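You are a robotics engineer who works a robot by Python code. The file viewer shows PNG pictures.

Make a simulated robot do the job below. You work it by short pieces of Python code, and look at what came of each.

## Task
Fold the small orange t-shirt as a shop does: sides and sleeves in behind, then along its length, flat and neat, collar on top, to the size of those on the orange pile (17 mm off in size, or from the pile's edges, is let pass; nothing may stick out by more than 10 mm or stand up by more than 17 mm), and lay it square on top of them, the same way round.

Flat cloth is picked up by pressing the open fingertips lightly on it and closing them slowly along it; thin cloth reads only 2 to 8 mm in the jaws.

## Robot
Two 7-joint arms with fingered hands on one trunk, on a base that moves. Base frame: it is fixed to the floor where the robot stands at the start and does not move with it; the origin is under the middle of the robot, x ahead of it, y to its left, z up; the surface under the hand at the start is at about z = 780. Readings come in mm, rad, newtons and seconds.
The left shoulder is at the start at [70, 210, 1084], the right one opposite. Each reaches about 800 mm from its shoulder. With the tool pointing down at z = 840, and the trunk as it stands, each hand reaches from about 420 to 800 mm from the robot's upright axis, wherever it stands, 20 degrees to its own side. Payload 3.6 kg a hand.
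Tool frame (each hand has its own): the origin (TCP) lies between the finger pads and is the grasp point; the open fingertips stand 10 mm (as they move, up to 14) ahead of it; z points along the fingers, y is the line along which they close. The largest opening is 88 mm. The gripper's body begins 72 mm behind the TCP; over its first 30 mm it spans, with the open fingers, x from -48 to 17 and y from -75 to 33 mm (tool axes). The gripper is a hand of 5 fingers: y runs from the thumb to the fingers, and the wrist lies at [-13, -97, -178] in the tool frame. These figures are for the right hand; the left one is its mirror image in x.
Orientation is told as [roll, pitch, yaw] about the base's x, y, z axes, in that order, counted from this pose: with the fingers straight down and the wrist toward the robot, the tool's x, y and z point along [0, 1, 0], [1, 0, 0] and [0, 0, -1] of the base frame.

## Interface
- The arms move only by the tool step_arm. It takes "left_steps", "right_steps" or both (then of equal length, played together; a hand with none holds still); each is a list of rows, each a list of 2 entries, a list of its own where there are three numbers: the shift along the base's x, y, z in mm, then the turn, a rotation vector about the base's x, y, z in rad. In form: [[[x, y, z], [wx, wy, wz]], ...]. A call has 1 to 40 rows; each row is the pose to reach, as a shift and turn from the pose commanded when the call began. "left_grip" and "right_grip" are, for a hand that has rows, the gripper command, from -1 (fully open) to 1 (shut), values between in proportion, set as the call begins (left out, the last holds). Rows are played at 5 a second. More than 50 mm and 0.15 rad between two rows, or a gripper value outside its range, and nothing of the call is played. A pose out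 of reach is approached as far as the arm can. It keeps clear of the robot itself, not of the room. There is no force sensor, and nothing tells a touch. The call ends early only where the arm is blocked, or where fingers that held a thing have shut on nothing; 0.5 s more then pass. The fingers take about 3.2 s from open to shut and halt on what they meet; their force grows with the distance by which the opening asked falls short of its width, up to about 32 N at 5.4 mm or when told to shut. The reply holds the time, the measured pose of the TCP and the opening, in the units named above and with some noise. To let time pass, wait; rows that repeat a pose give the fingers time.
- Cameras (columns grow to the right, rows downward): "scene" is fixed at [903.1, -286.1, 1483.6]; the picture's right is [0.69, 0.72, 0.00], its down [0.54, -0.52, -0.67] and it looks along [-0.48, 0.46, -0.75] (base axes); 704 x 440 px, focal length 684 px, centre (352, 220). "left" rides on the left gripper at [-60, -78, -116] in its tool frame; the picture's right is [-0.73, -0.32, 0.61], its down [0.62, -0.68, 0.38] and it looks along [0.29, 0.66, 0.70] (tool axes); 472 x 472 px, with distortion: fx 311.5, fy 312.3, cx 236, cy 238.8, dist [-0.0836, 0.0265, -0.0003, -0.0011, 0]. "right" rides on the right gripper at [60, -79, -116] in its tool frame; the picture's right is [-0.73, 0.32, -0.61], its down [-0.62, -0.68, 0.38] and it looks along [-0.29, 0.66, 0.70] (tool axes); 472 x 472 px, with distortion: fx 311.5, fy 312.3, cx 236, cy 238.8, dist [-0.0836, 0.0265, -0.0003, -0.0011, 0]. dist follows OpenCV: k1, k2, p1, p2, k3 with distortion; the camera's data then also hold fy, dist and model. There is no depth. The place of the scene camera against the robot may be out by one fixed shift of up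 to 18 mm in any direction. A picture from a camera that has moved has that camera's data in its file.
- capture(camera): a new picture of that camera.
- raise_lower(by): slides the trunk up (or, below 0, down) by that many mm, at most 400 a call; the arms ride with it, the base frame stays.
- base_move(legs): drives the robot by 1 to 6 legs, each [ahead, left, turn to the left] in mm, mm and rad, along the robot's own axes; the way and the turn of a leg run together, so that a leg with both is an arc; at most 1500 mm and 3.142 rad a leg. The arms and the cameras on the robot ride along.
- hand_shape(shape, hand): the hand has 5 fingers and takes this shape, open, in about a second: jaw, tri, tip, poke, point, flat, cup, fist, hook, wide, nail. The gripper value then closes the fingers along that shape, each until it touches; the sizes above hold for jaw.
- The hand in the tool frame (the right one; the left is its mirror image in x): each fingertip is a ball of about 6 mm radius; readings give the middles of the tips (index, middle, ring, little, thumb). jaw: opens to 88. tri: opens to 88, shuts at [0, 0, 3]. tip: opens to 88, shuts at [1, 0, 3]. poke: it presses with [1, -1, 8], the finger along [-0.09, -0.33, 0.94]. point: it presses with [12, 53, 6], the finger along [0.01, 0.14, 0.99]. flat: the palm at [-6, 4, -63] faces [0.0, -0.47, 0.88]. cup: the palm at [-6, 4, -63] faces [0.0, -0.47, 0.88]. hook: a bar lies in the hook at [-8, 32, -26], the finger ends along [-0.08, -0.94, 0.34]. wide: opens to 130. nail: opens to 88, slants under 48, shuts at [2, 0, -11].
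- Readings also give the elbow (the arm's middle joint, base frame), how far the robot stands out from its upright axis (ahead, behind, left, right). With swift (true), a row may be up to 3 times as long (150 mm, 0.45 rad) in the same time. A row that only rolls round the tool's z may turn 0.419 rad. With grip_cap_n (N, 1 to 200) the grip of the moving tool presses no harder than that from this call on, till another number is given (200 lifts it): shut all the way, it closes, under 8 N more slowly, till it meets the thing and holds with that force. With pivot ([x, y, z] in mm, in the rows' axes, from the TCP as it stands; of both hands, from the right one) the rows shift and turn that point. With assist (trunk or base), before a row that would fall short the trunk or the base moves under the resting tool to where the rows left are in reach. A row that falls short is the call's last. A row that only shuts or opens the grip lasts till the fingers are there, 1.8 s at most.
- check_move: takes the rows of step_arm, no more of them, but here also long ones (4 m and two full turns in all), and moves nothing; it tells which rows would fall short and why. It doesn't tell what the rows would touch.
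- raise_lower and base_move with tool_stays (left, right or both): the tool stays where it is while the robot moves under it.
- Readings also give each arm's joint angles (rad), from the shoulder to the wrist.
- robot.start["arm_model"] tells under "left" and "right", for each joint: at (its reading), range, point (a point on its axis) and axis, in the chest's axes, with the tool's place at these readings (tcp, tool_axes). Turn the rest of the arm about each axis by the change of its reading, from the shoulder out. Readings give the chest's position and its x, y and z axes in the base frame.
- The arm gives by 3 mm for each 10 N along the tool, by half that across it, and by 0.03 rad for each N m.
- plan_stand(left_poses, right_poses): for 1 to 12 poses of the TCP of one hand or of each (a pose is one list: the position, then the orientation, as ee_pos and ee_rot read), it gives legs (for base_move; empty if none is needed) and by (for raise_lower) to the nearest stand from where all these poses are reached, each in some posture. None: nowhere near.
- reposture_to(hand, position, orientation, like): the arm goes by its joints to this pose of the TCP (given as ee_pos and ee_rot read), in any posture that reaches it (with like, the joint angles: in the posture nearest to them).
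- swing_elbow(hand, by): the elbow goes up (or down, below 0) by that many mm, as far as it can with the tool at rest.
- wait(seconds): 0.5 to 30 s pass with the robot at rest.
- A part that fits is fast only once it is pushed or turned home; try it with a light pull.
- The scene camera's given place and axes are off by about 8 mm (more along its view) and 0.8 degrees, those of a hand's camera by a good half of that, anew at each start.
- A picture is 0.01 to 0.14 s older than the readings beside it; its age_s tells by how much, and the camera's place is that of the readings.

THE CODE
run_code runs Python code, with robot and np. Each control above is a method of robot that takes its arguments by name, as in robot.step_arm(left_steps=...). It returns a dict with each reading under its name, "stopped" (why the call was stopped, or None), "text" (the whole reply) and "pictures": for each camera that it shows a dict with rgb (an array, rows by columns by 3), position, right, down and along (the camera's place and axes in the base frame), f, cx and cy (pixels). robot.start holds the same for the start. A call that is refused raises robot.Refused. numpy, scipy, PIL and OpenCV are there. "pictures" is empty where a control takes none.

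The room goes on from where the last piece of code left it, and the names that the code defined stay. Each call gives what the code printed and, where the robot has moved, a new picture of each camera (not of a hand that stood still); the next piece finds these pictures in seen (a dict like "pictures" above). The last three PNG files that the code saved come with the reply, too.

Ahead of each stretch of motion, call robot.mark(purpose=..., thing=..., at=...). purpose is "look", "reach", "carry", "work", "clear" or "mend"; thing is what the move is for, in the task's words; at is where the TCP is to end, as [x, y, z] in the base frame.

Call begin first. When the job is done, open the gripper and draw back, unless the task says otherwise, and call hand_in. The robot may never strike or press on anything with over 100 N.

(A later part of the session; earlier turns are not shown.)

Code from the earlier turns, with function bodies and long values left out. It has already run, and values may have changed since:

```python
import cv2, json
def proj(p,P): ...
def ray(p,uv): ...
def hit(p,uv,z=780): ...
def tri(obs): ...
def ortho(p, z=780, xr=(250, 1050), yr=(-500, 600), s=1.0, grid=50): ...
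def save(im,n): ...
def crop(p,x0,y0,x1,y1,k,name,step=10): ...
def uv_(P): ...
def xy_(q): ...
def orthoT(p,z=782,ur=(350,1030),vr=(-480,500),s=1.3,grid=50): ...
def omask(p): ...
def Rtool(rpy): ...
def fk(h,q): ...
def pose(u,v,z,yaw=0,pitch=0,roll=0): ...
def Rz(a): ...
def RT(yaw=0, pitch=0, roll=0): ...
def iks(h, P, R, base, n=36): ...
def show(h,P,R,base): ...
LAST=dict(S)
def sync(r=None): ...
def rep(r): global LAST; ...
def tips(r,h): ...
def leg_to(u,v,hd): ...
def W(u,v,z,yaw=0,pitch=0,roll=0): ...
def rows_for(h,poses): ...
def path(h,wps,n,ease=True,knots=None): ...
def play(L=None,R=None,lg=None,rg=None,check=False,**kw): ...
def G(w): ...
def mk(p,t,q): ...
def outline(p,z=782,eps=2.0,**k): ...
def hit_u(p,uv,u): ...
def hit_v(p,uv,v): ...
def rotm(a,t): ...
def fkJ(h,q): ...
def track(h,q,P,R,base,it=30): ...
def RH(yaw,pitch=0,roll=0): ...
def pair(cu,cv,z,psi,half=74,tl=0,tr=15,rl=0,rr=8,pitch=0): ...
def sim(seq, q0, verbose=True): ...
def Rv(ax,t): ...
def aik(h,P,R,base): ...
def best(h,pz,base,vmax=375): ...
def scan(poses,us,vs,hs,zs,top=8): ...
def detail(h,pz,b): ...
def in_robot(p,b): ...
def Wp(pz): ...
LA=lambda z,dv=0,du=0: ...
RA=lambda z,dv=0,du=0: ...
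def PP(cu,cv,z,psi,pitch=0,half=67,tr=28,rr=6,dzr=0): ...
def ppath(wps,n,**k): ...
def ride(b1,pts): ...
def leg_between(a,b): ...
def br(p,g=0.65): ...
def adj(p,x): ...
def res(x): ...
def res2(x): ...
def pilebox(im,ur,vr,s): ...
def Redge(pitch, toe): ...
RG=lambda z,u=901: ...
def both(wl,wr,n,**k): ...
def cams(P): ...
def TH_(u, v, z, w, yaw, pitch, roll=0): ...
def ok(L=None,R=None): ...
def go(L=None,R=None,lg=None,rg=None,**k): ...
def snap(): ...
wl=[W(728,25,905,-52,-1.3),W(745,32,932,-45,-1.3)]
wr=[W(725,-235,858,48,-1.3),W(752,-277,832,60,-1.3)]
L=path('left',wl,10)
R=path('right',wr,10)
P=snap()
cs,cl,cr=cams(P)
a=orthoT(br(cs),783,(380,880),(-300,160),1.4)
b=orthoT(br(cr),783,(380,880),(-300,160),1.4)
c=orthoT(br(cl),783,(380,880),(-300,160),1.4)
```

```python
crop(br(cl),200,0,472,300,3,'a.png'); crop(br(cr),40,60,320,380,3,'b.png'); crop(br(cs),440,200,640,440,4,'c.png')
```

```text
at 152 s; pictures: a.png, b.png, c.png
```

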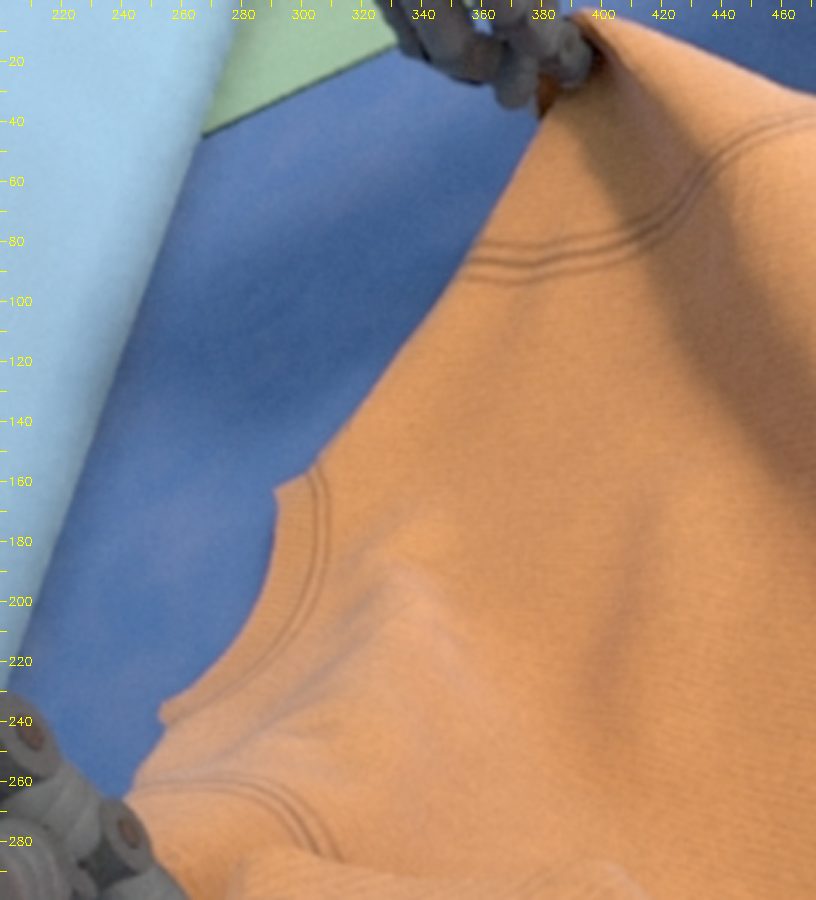

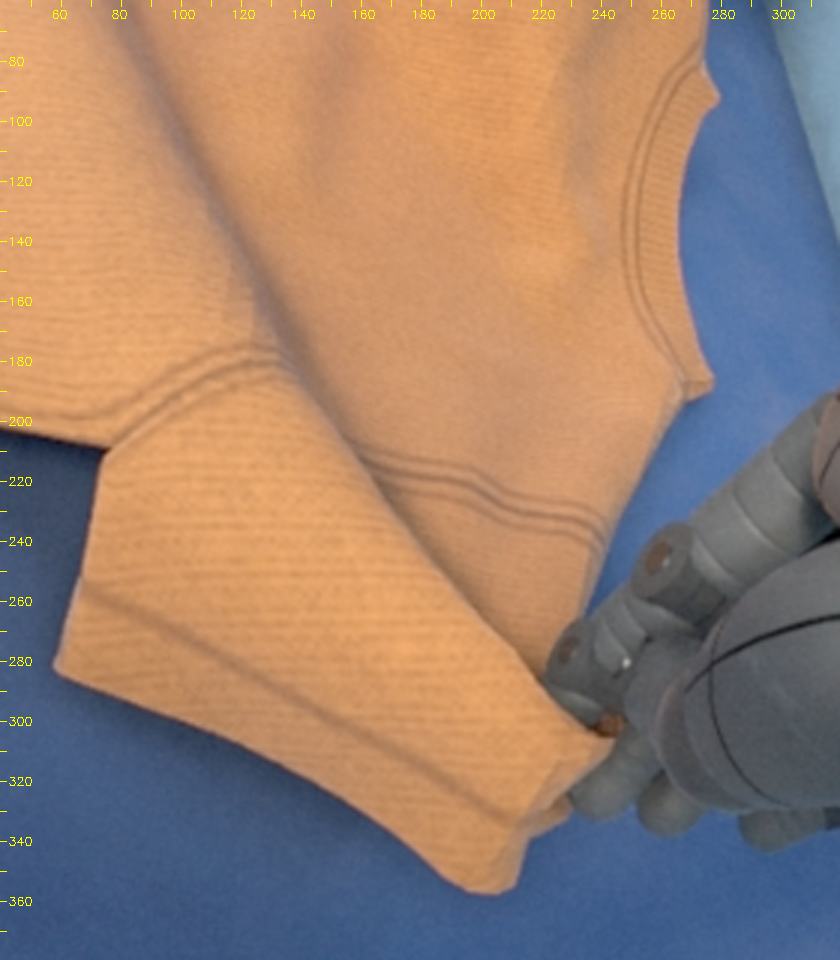

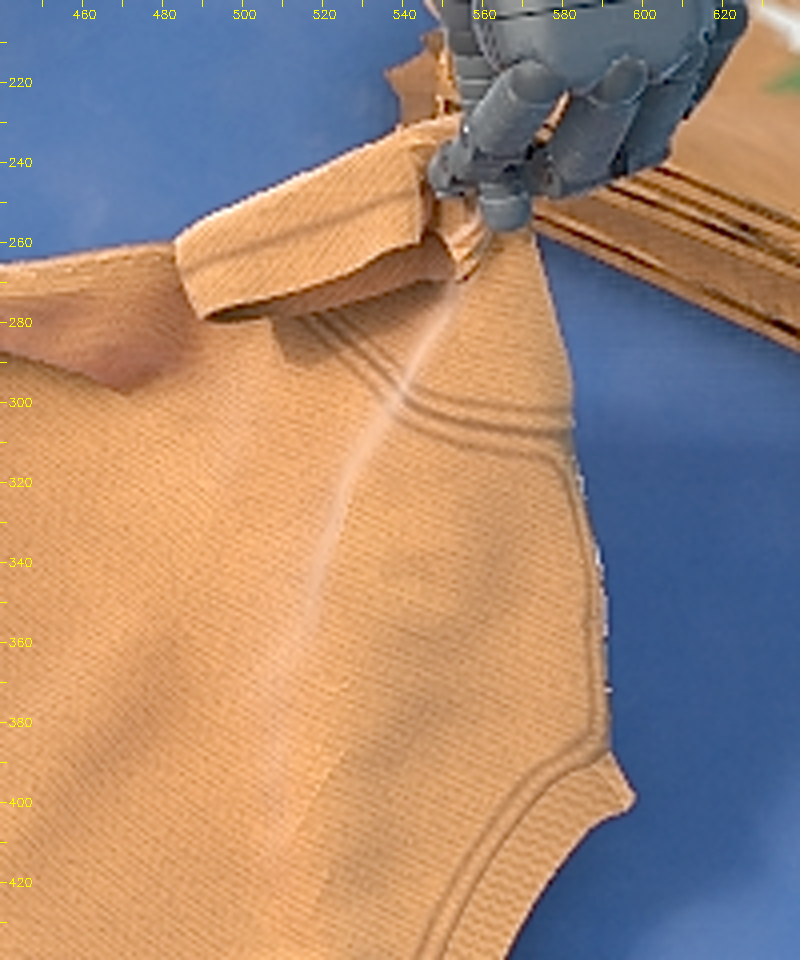

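```python
def T_(name,*obs):
    X,e=tri(list(obs)); print(name,uv_(X).round(1),[x.tolist() for x in e]); return uv_(X)
tl=T_('Ltip',(cs,(598,399)),(cr,(279,92)),(cl,(253,238)))
tr_=T_('Rtip',(cr,(277,188)),(cl,(290,163)))
sl=T_('Lsh',(cs,(582,308)),(cl,(244,262)))
sr=T_('Rsh',(cr,(240,238)),(cl,(356,85)))
pl=uv_(LAST['left_ee_pos']); pr=uv_(LAST['right_ee_pos'])
n=np.linalg.norm
print(n(tl-tr_),n(tl-sl),n(tr_-sr),n(sl-pl),n(sr-pr),n(tl-pl),n(tr_-pr))
for q in [(193,333),(327,214),(311,244),(303,251)]: print(q,uv_(hit(cs,q,783)).round(0))
```

```text
Ltip [845.9 -43.5 822.8] [[-0.5, 0.8], [1.1, -0.7], [0.6, 0.9]]
Rtip [ 848.1 -149.3  794.3] [[1.9, -0.0], [1.5, 0.7]]
Lsh [790.7   1.3 890.5] [[-2.8, 1.0], [-4.1, 1.6]]
Rsh [ 778.4 -226.2  810.3] [[0.8, 0.0], [0.5, 0.1]]
109.58503154544542 98.11316728744713 105.0568021533978 69.07954847841594 61.26558873085307 166.81493642478944 164.50571072289824
(193, 333) [[ 415. -204.  783.]]
(327, 214) [[437.  42. 783.]]
(311, 244) [[450. -14. 783.]]
(303, 251) [[449. -29. 783.]]
at 152 s; pictures: none, as the robot has not moved
```

```python
wl=[W(762,8,893,-42,-1.3),W(773,-45,868,-37,-1.3),W(777,-85,828,-33,-1.3),W(778,-100,806,-32,-1.3)]
L=path('left',wl,14); R=path('right',[W(756,-277,822,58,-1.3)],14)
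mk('work','small orange t-shirt',[778,-100,806]); r=go(L,R)
P=snap(); cs,cl,cr=cams(P)
save(np.hstack([cv2.resize(br(cl)['rgb'],None,fx=1.6,fy=1.6),cv2.resize(br(cr)['rgb'],None,fx=1.6,fy=1.6)]),'h.png')
def o3(z=784,ur=(380,900),vr=(-300,120),s=1.4,name='o.png'):
    save(np.hstack([orthoT(br(c),z,ur,vr,s) for c in (cs,cr,cl)]),name)
o3()
```

```text
t 156.2 stopped None
left uvz [ 778.  -100.4  806. ] rpy [  0.2  -1.  -31.9] open 0.0 elbow [ 488.  146. 1080.] q [1.607, 0.037, -2.068, 0.93, 1.606, -0.576, 0.466]
right uvz [ 756.2 -276.4  821.6] rpy [-0.1 -1.3 58.2] open 0.0 elbow [ 429. -437. 1040.] q [1.398, 0.71, -1.534, 1.051, 1.988, -0.942, -0.866]
base [105.9 -48.5] 0.13 chest z 1082.6 out [710.0, 270.0, 280.0, 450.0]
  err left [-0.  -0.4  0. ] tips [[-4.9, -2.4, 0.6], [8.9, -7.1, -0.7], [23.1, -0.6, 0.2], [37.0, 0.3, -9.7], [1.7, 13.9, -4.9]]
  err right [ 0.2  0.6 -0.4] tips [[5.0, -5.2, 0.2], [-9.5, -6.5, 0.2], [-22.8, -2.1, 0.7], [-36.1, 1.3, -9.7], [-0.3, 15.0, -7.1]]
at 156 s; pictures: scene, right, left, h.png, o.png
```

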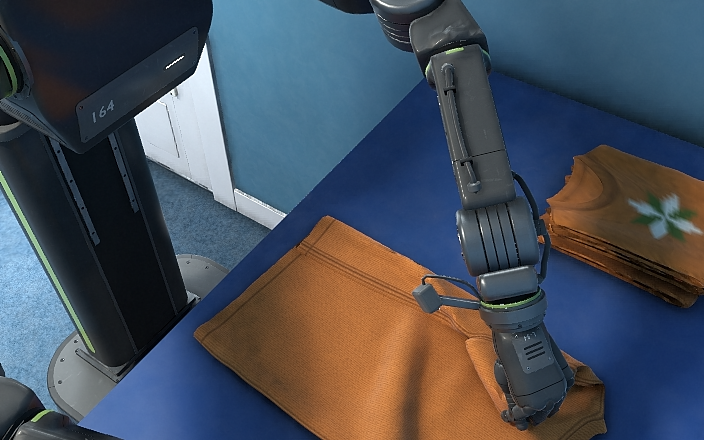

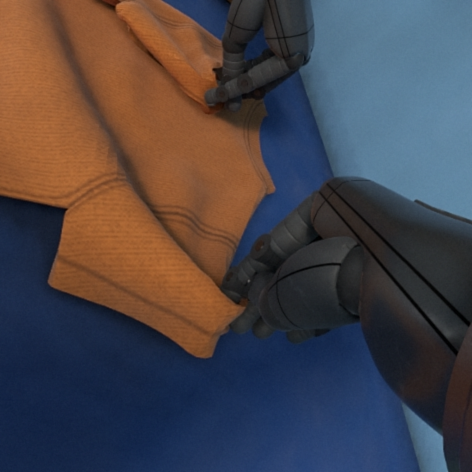

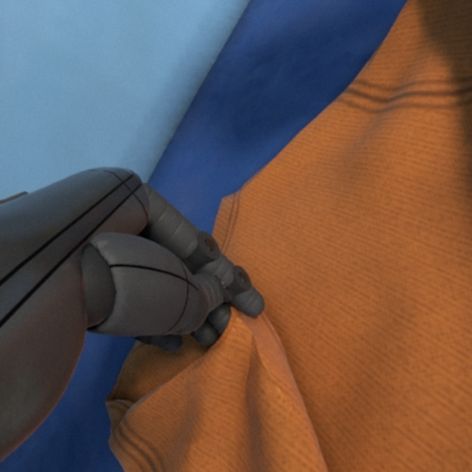

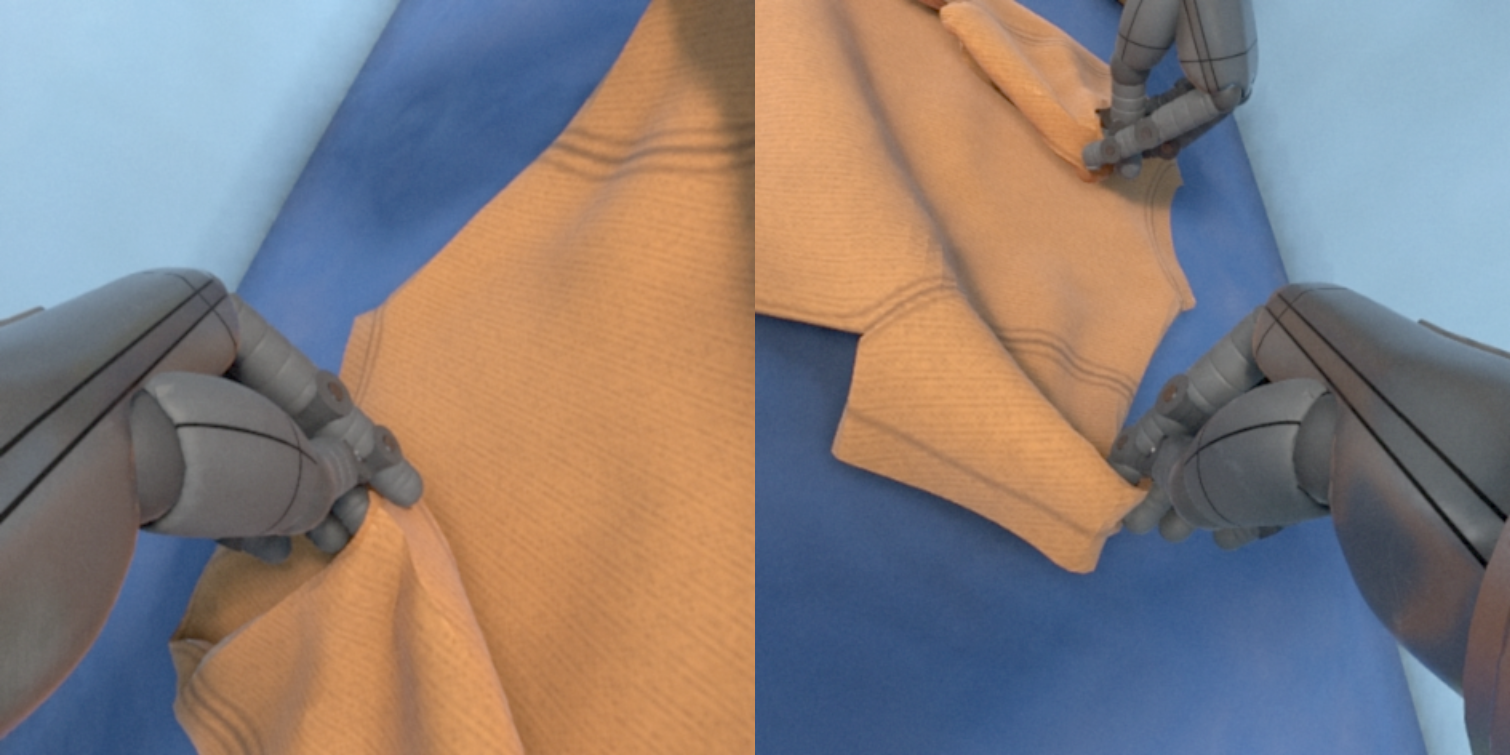

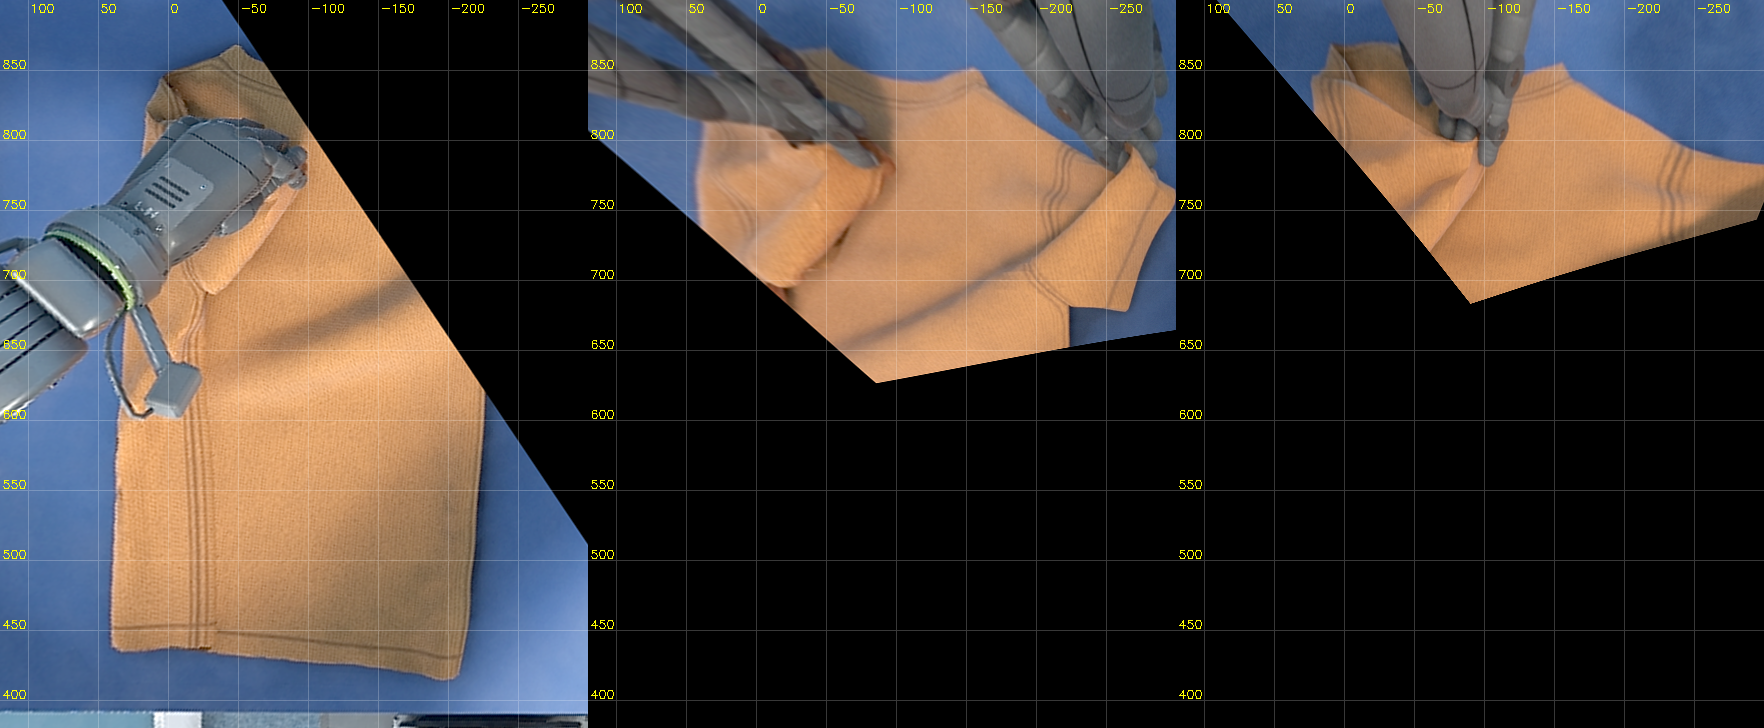

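```python
crop(br(cl),80,240,360,472,4,'a.png'); crop(br(cr),90,0,310,140,5,'b.png'); crop(br(cs),400,260,620,440,5,'c.png')
```

```text
at 156 s; pictures: a.png, b.png, c.png
```

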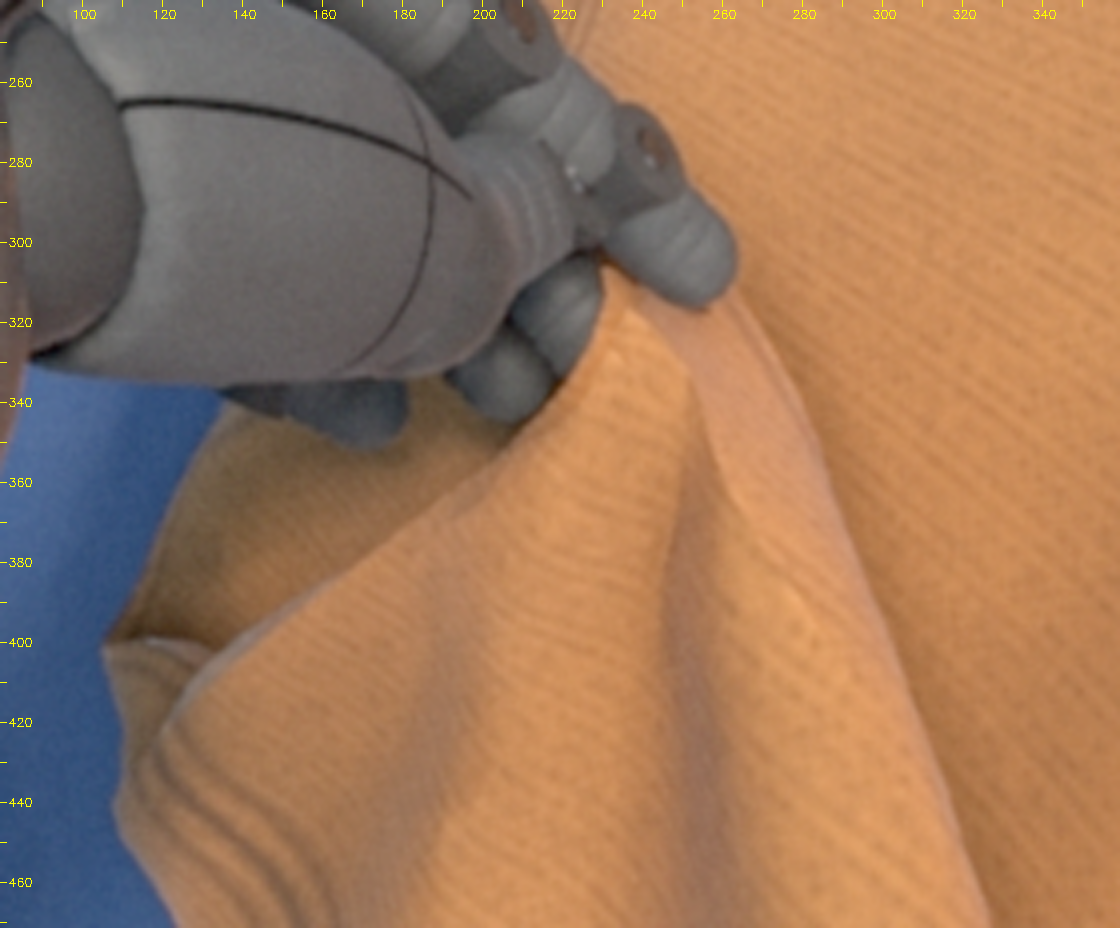

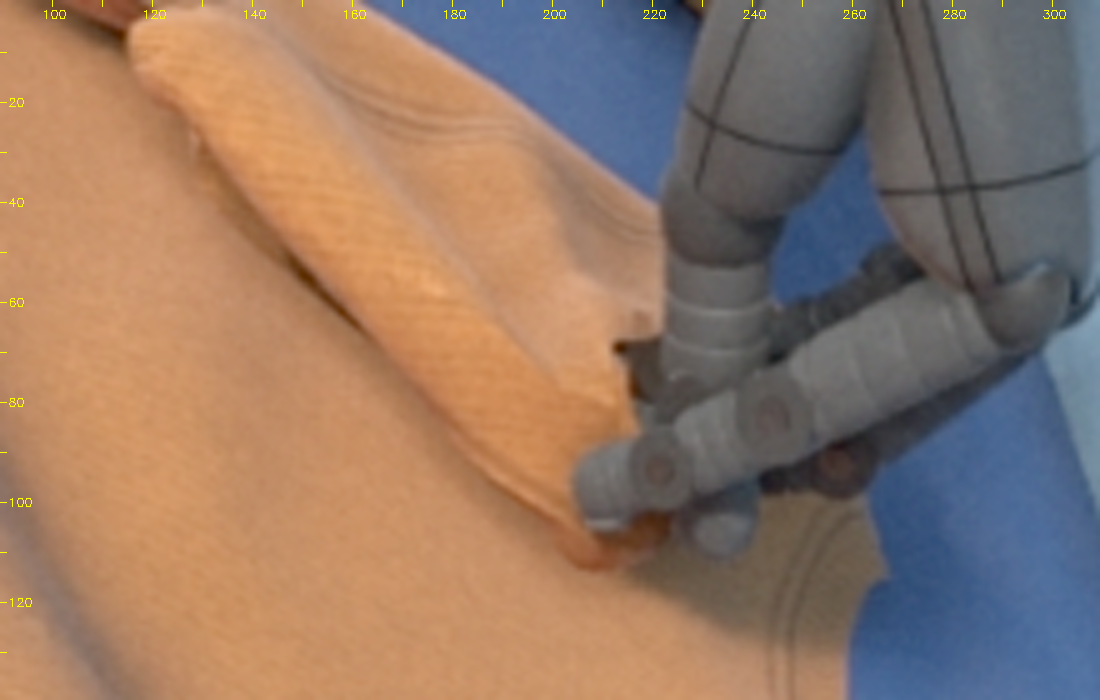

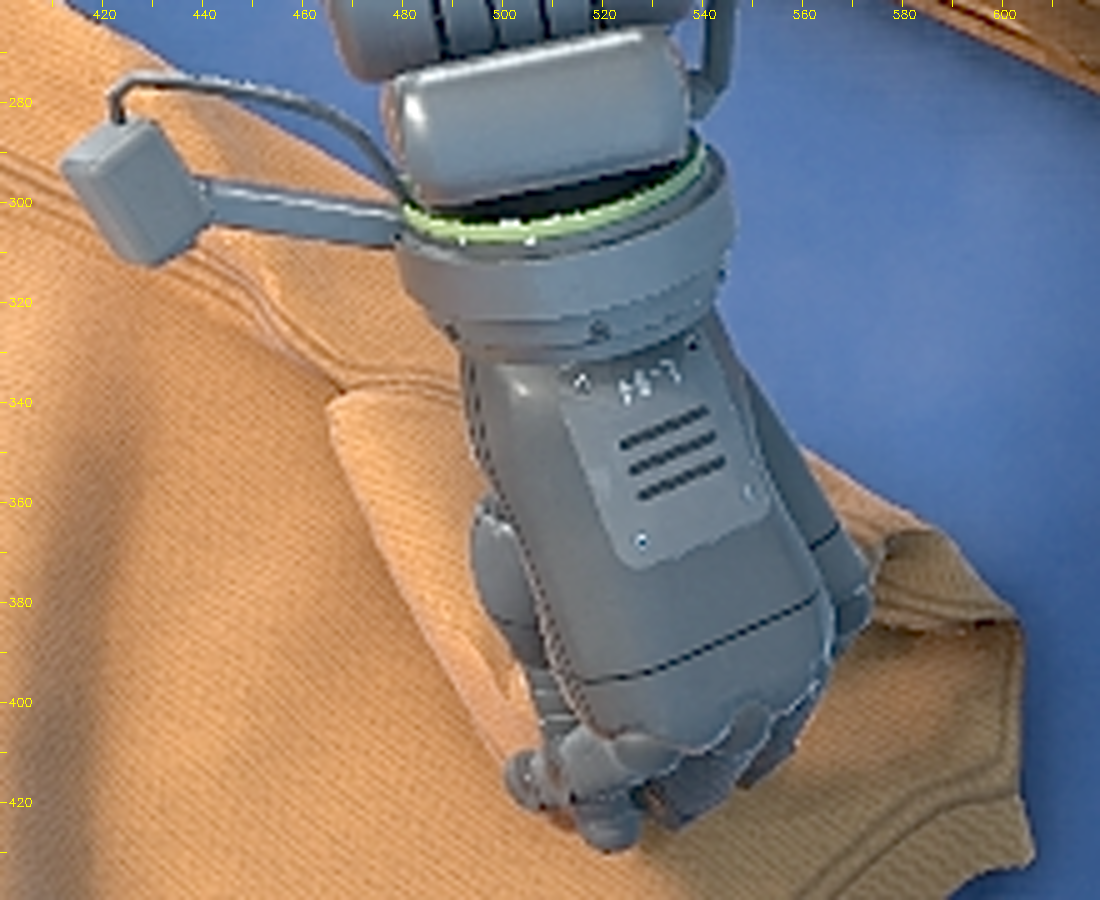

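```python
wl=[W(774,-118,832,-32,-1.3,-16),W(770,-140,842,-32,-1.3,-30)]
L=path('left',wl,8)
mk('work','small orange t-shirt',[770,-140,842]); r=go(L,None)
P=snap(); cs,cl,cr=cams(P)
def hh(k=1.6): save(np.hstack([cv2.resize(br(cl)['rgb'],None,fx=k,fy=k),cv2.resize(br(cr)['rgb'],None,fx=k,fy=k)]),'h.png')
hh(); crop(br(cs),400,260,620,440,5,'c.png'); o3()
```

```text
t 158.3 stopped None
left uvz [ 769.9 -139.9  841.3] rpy [-29.8  -1.2 -31.6] open 0.0 elbow [ 484.  145. 1034.] q [1.414, 0.044, -1.599, 0.672, 2.035, -0.738, -0.017]
right uvz [ 756.2 -276.4  821.5] rpy [-0.1 -1.3 58.2] open 0.0 elbow [ 429. -437. 1040.] q [1.398, 0.71, -1.534, 1.051, 1.988, -0.942, -0.866]
base [105.9 -48.5] 0.13 chest z 1082.6 out [720.0, 270.0, 270.0, 450.0]
  err left [-0.1  0.1 -0.7] tips [[-5.4, -4.4, 0.6], [8.9, -7.1, -0.7], [23.1, -0.6, 0.2], [37.0, 0.3, -9.7], [1.7, 13.9, -4.9]]
  err right [ 0.2  0.6 -0.5] tips [[4.7, -4.4, 0.4], [-9.5, -6.5, 0.2], [-22.8, -2.1, 0.7], [-36.1, 1.3, -9.7], [-0.3, 15.0, -7.1]]
at 158 s; pictures: scene, left, h.png, c.png, o.png
```

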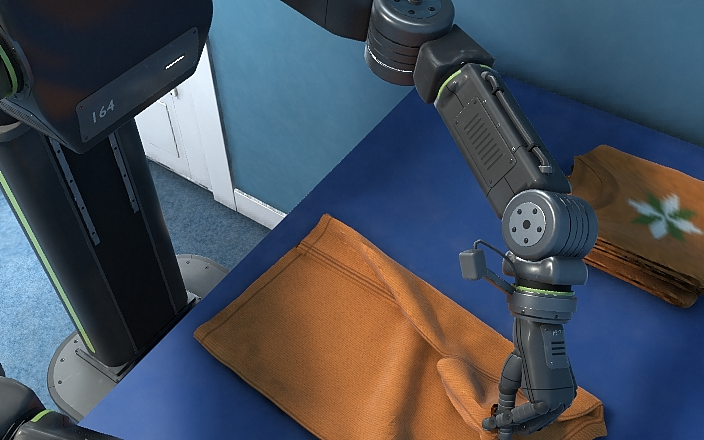

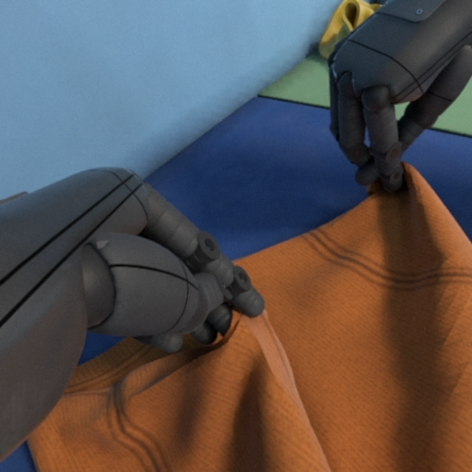

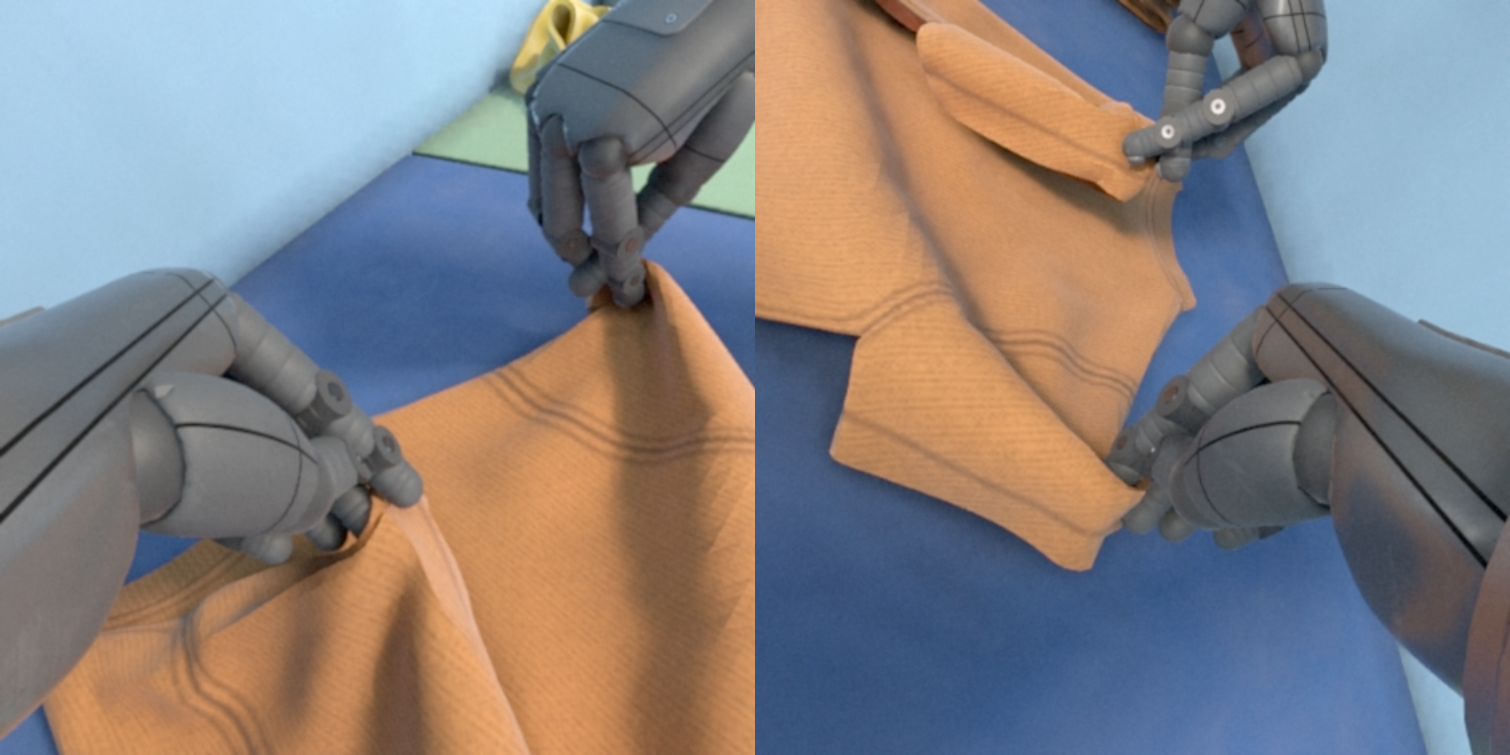

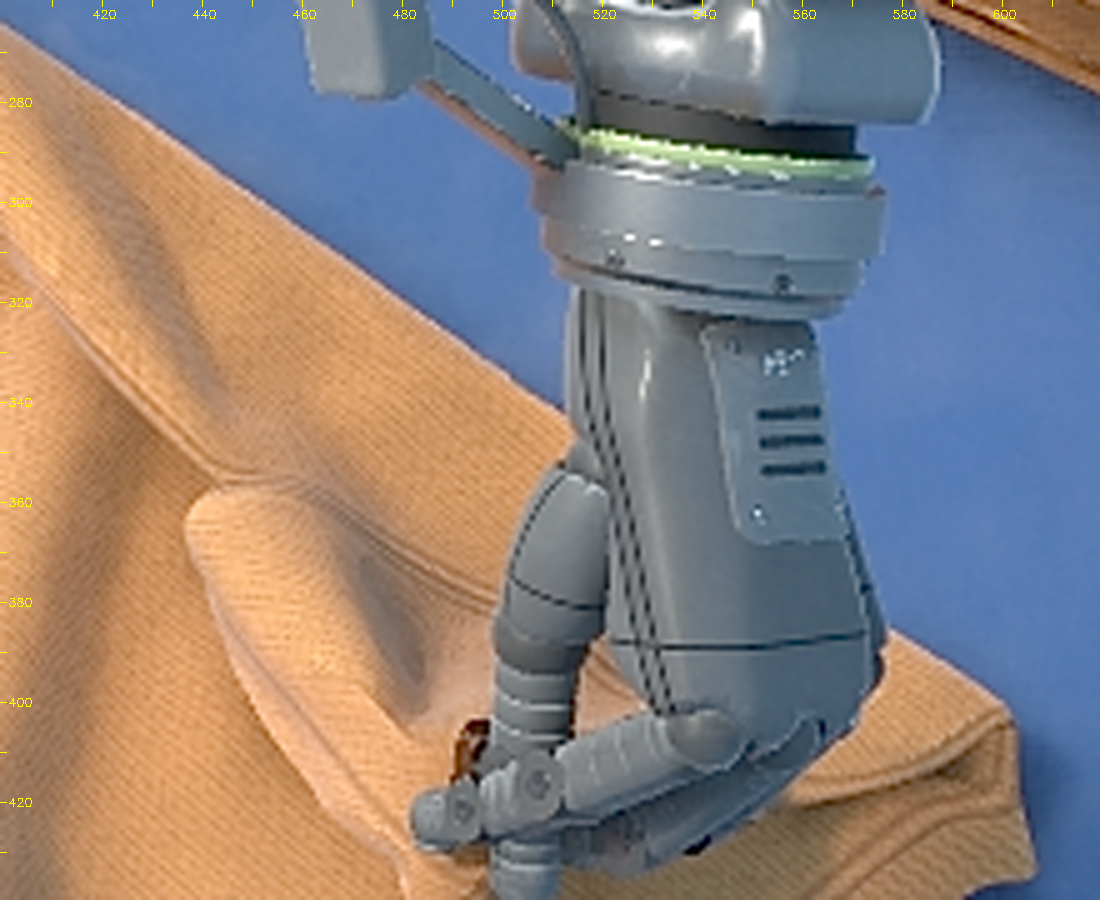

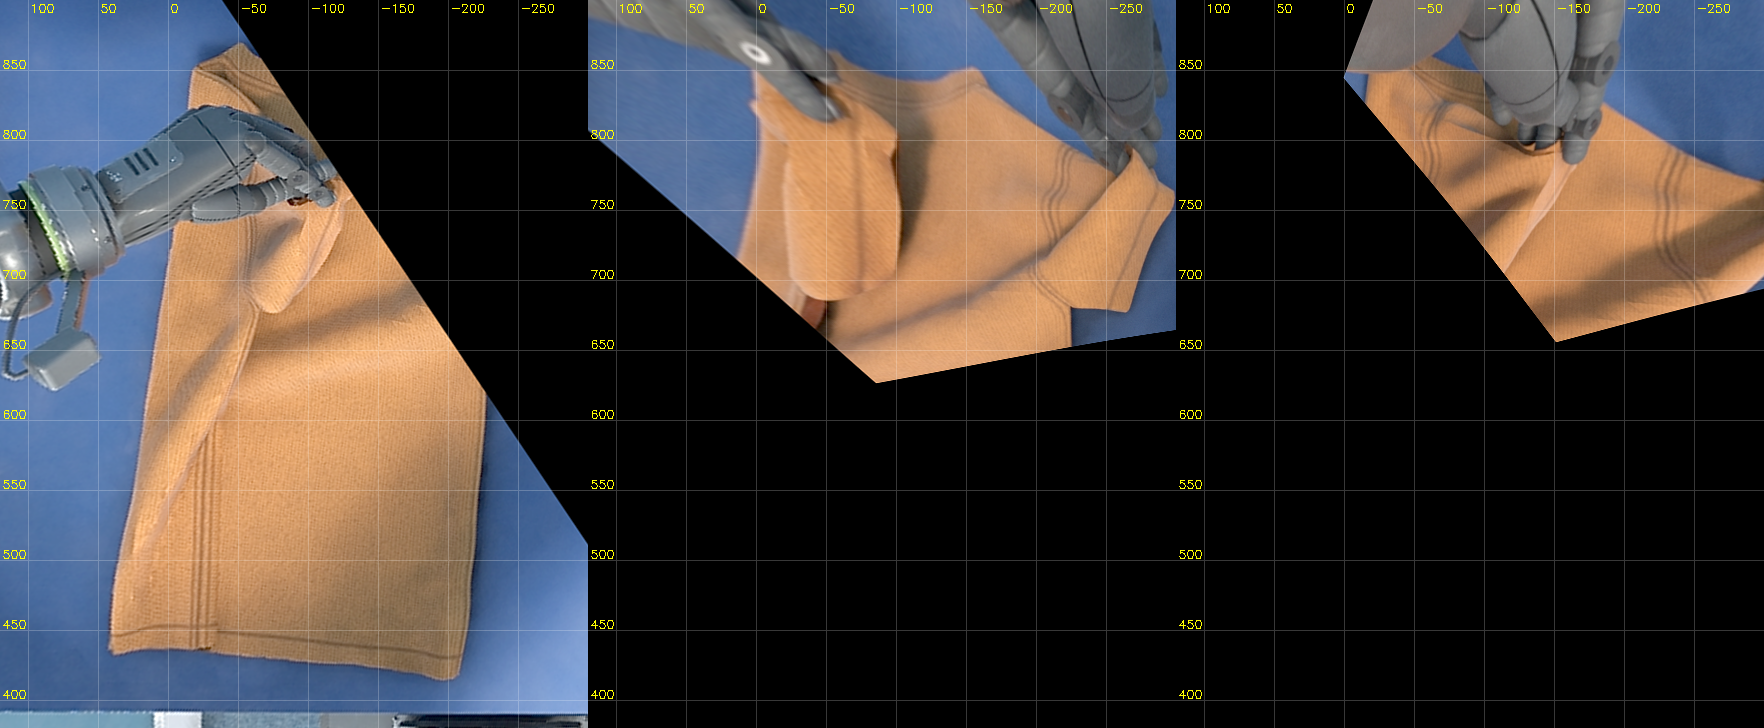

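```python
wl=[W(769,-147,828,-32,-1.3,-32),W(771,-140,815,-32,-1.3,-30),W(774,-126,807,-32,-1.3,-26)]
L=path('left',wl,8)
mk('work','small orange t-shirt',[774,-126,807]); r=go(L,None)
P=snap(); cs,cl,cr=cams(P)
hh(); crop(br(cr),60,0,330,200,4,'c.png'); o3()
```

```text
t 160.6 stopped None
left uvz [ 774.5 -125.8  806.8] rpy [-25.8  -1.1 -31.9] open 0.0 elbow [ 481.  141. 1019.] q [1.365, 0.03, -1.6, 0.62, 1.986, -0.716, -0.079]
right uvz [ 756.2 -276.4  821.5] rpy [-0.1 -1.3 58.2] open 0.0 elbow [ 429. -437. 1040.] q [1.398, 0.71, -1.534, 1.051, 1.988, -0.942, -0.866]
base [105.9 -48.5] 0.13 chest z 1082.6 out [720.0, 270.0, 270.0, 450.0]
  err left [ 0.5  0.2 -0.2] tips [[-5.4, -4.4, 0.6], [8.9, -7.1, -0.7], [23.1, -0.6, 0.2], [37.0, 0.3, -9.7], [1.7, 13.9, -4.9]]
  err right [ 0.2  0.6 -0.5] tips [[4.7, -4.4, 0.4], [-9.5, -6.5, 0.2], [-22.8, -2.1, 0.7], [-36.1, 1.3, -9.7], [-0.3, 15.0, -7.1]]
at 161 s; pictures: scene, left, h.png, c.png, o.png
```

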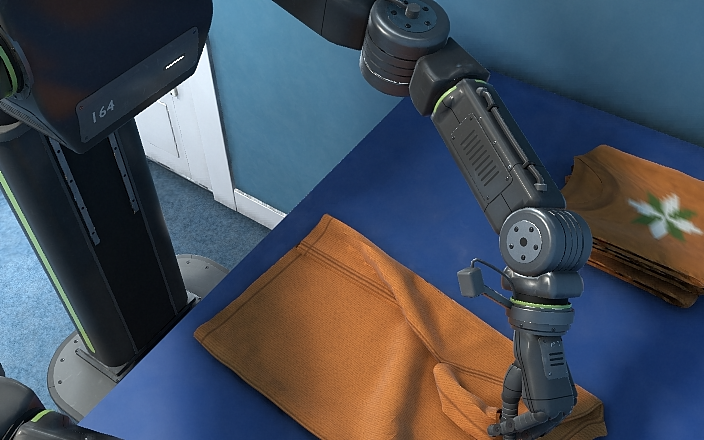

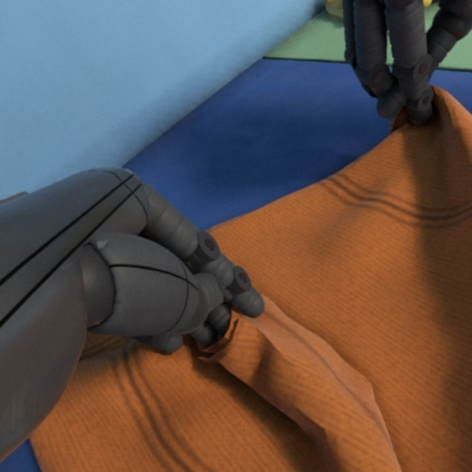

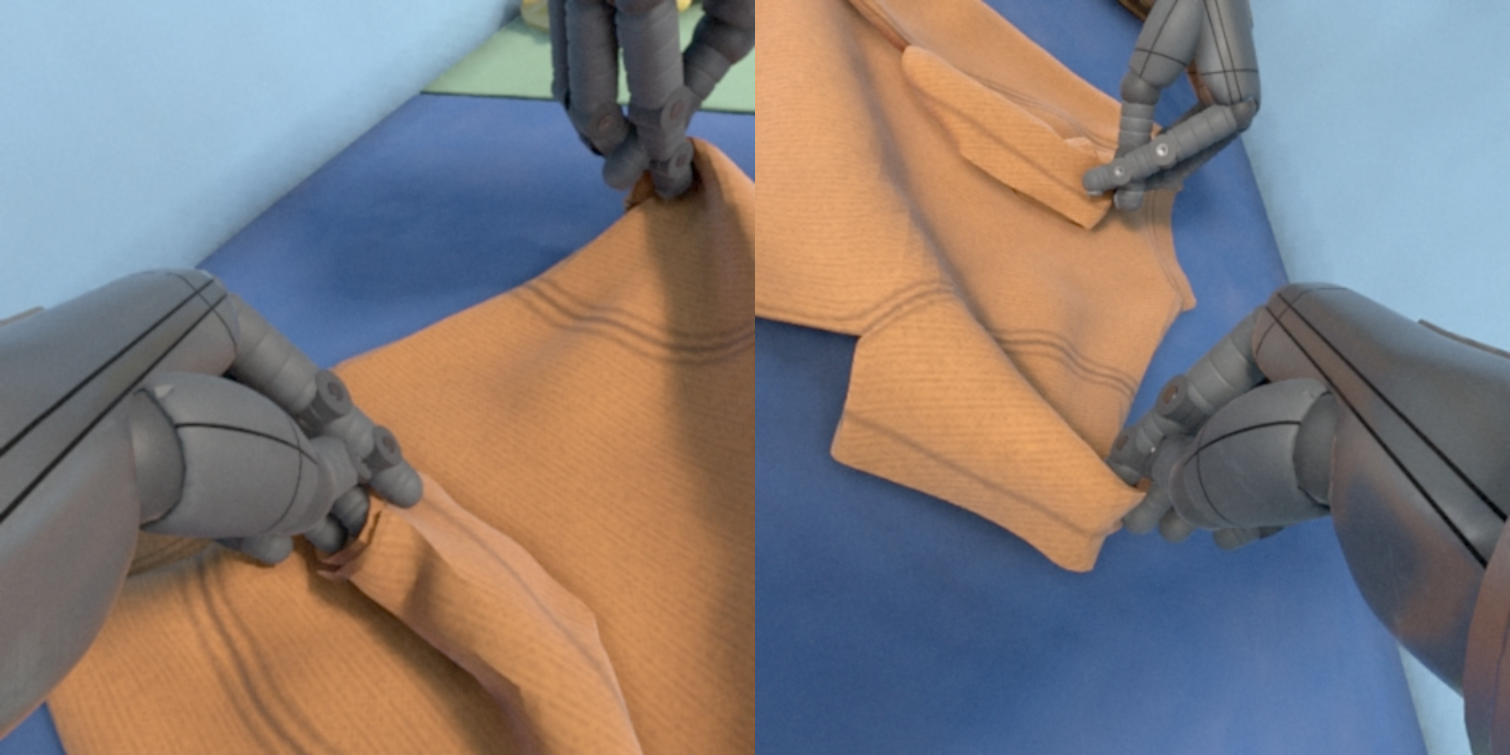

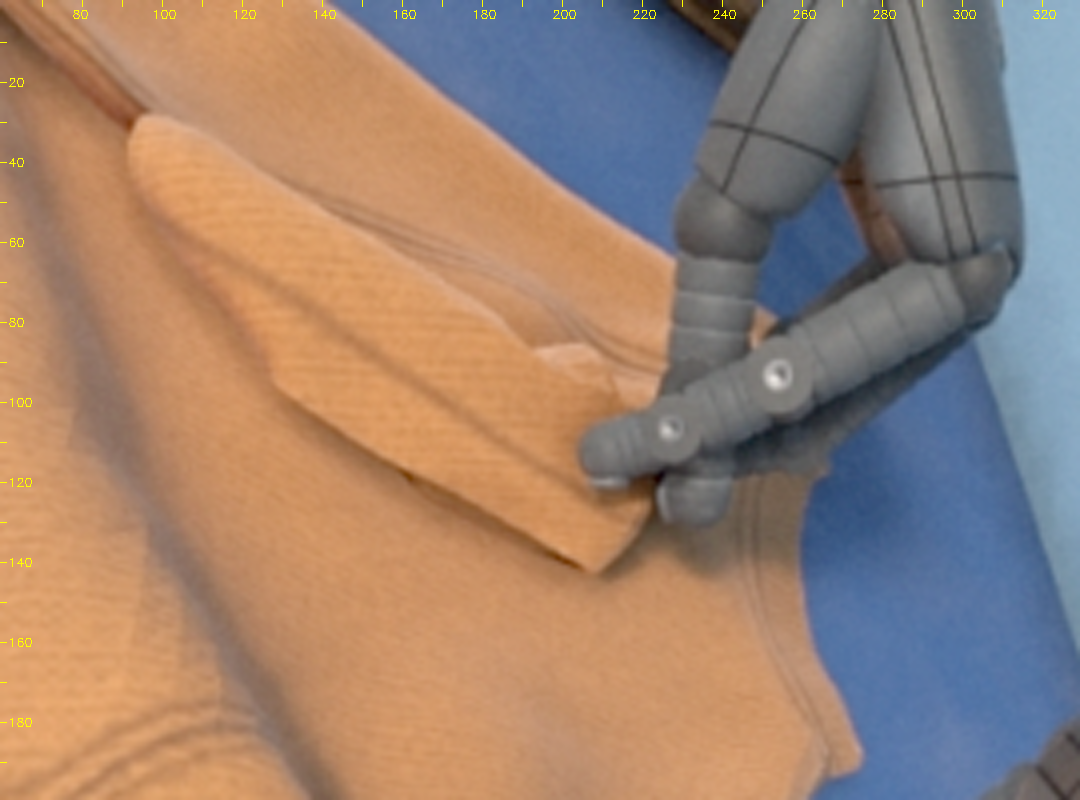

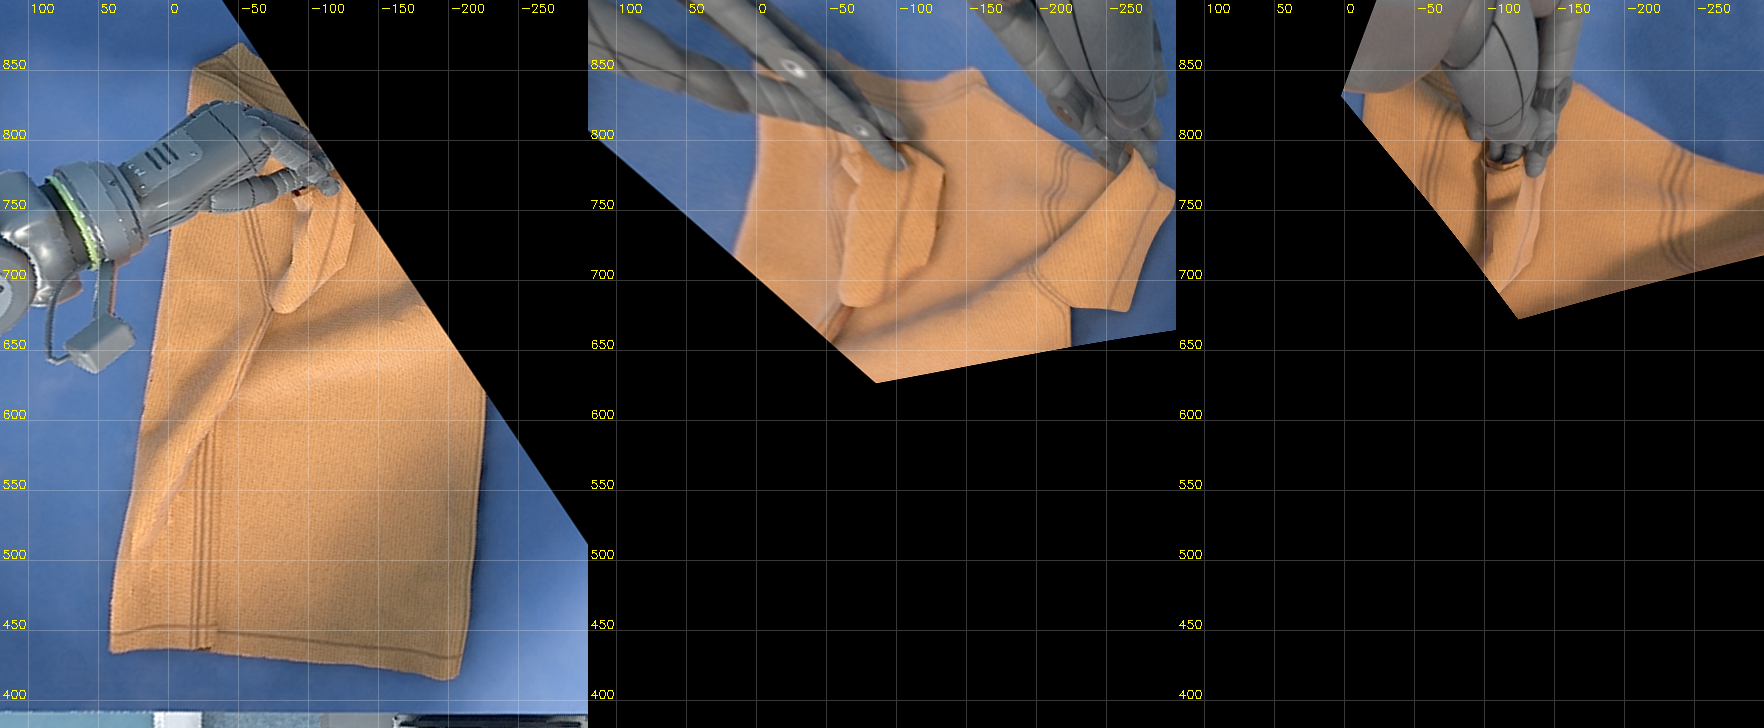

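```python
wl=[W(771,-138,808,-32,-1.3,-26),W(769,-143,810,-32,-1.3,-24)]
L=path('left',wl,4)
L+= [L[-1]]
mk('clear','small orange t-shirt',[765,-120,860]); r=go(L,None,G(30))
L=path('left',[W(768,-141,830,-32,-1.3,-16),W(762,-118,862,-34,-1.3,-4)],6); r=go(L,None)
P=snap(); cs,cl,cr=cams(P)
hh(); crop(br(cr),60,0,330,200,4,'c.png'); o3()
```

```text
t 162.0 stopped None
left uvz [ 769.1 -142.7  809.2] rpy [-23.7  -1.2 -31.9] open 29.4 elbow [ 483.  134. 1030.] q [1.407, 0.007, -1.712, 0.661, 2.005, -0.661, 0.0]
right uvz [ 756.2 -276.4  821.5] rpy [-0.1 -1.3 58.2] open 0.0 elbow [ 429. -437. 1041.] q [1.395, 0.709, -1.534, 1.049, 1.988, -0.941, -0.869]
base [105.9 -48.5] 0.13 chest z 1083.9 out [720.0, 270.0, 270.0, 450.0]
  err left [ 0.1  0.3 -0.8] tips [[-5.4, 21.0, 3.1], [9.8, 21.1, 3.3], [23.2, 21.6, 0.1], [36.0, 22.7, -11.3], [0.4, -22.1, 2.6]]
  err right [ 0.2  0.6 -0.5] tips [[4.7, -4.4, 0.4], [-9.5, -6.5, 0.2], [-22.8, -2.1, 0.7], [-36.1, 1.3, -9.7], [-0.3, 15.0, -7.1]]
t 163.7 stopped None
left uvz [ 761.7 -117.5  861.9] rpy [ -3.9  -1.2 -33.7] open 29.8 elbow [ 487.  160. 1111.] q [1.698, 0.084, -1.995, 1.042, 1.681, -0.635, 0.447]
right uvz [ 756.3 -276.5  821.5] rpy [-0.1 -1.3 58.2] open 0.0 elbow [ 429. -437. 1041.] q [1.395, 0.709, -1.534, 1.049, 1.988, -0.941, -0.869]
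base [105.9 -48.5] 0.13 chest z 1083.9 out [710.0, 270.0, 290.0, 450.0]
  err left [-0.3  0.5 -0.1] tips [[-5.4, 21.0, 3.1], [9.8, 20.4, 3.1], [23.2, 21.6, 0.1], [36.0, 22.7, -11.3], [0.4, -22.1, 2.6]]
  err right [ 0.3  0.5 -0.5] tips [[5.3, -5.2, 1.3], [-9.5, -6.5, 0.2], [-22.8, -2.1, 0.7], [-36.1, 1.3, -9.7], [-0.3, 15.0, -7.1]]
at 164 s; pictures: scene, left, h.png, c.png, o.png
```

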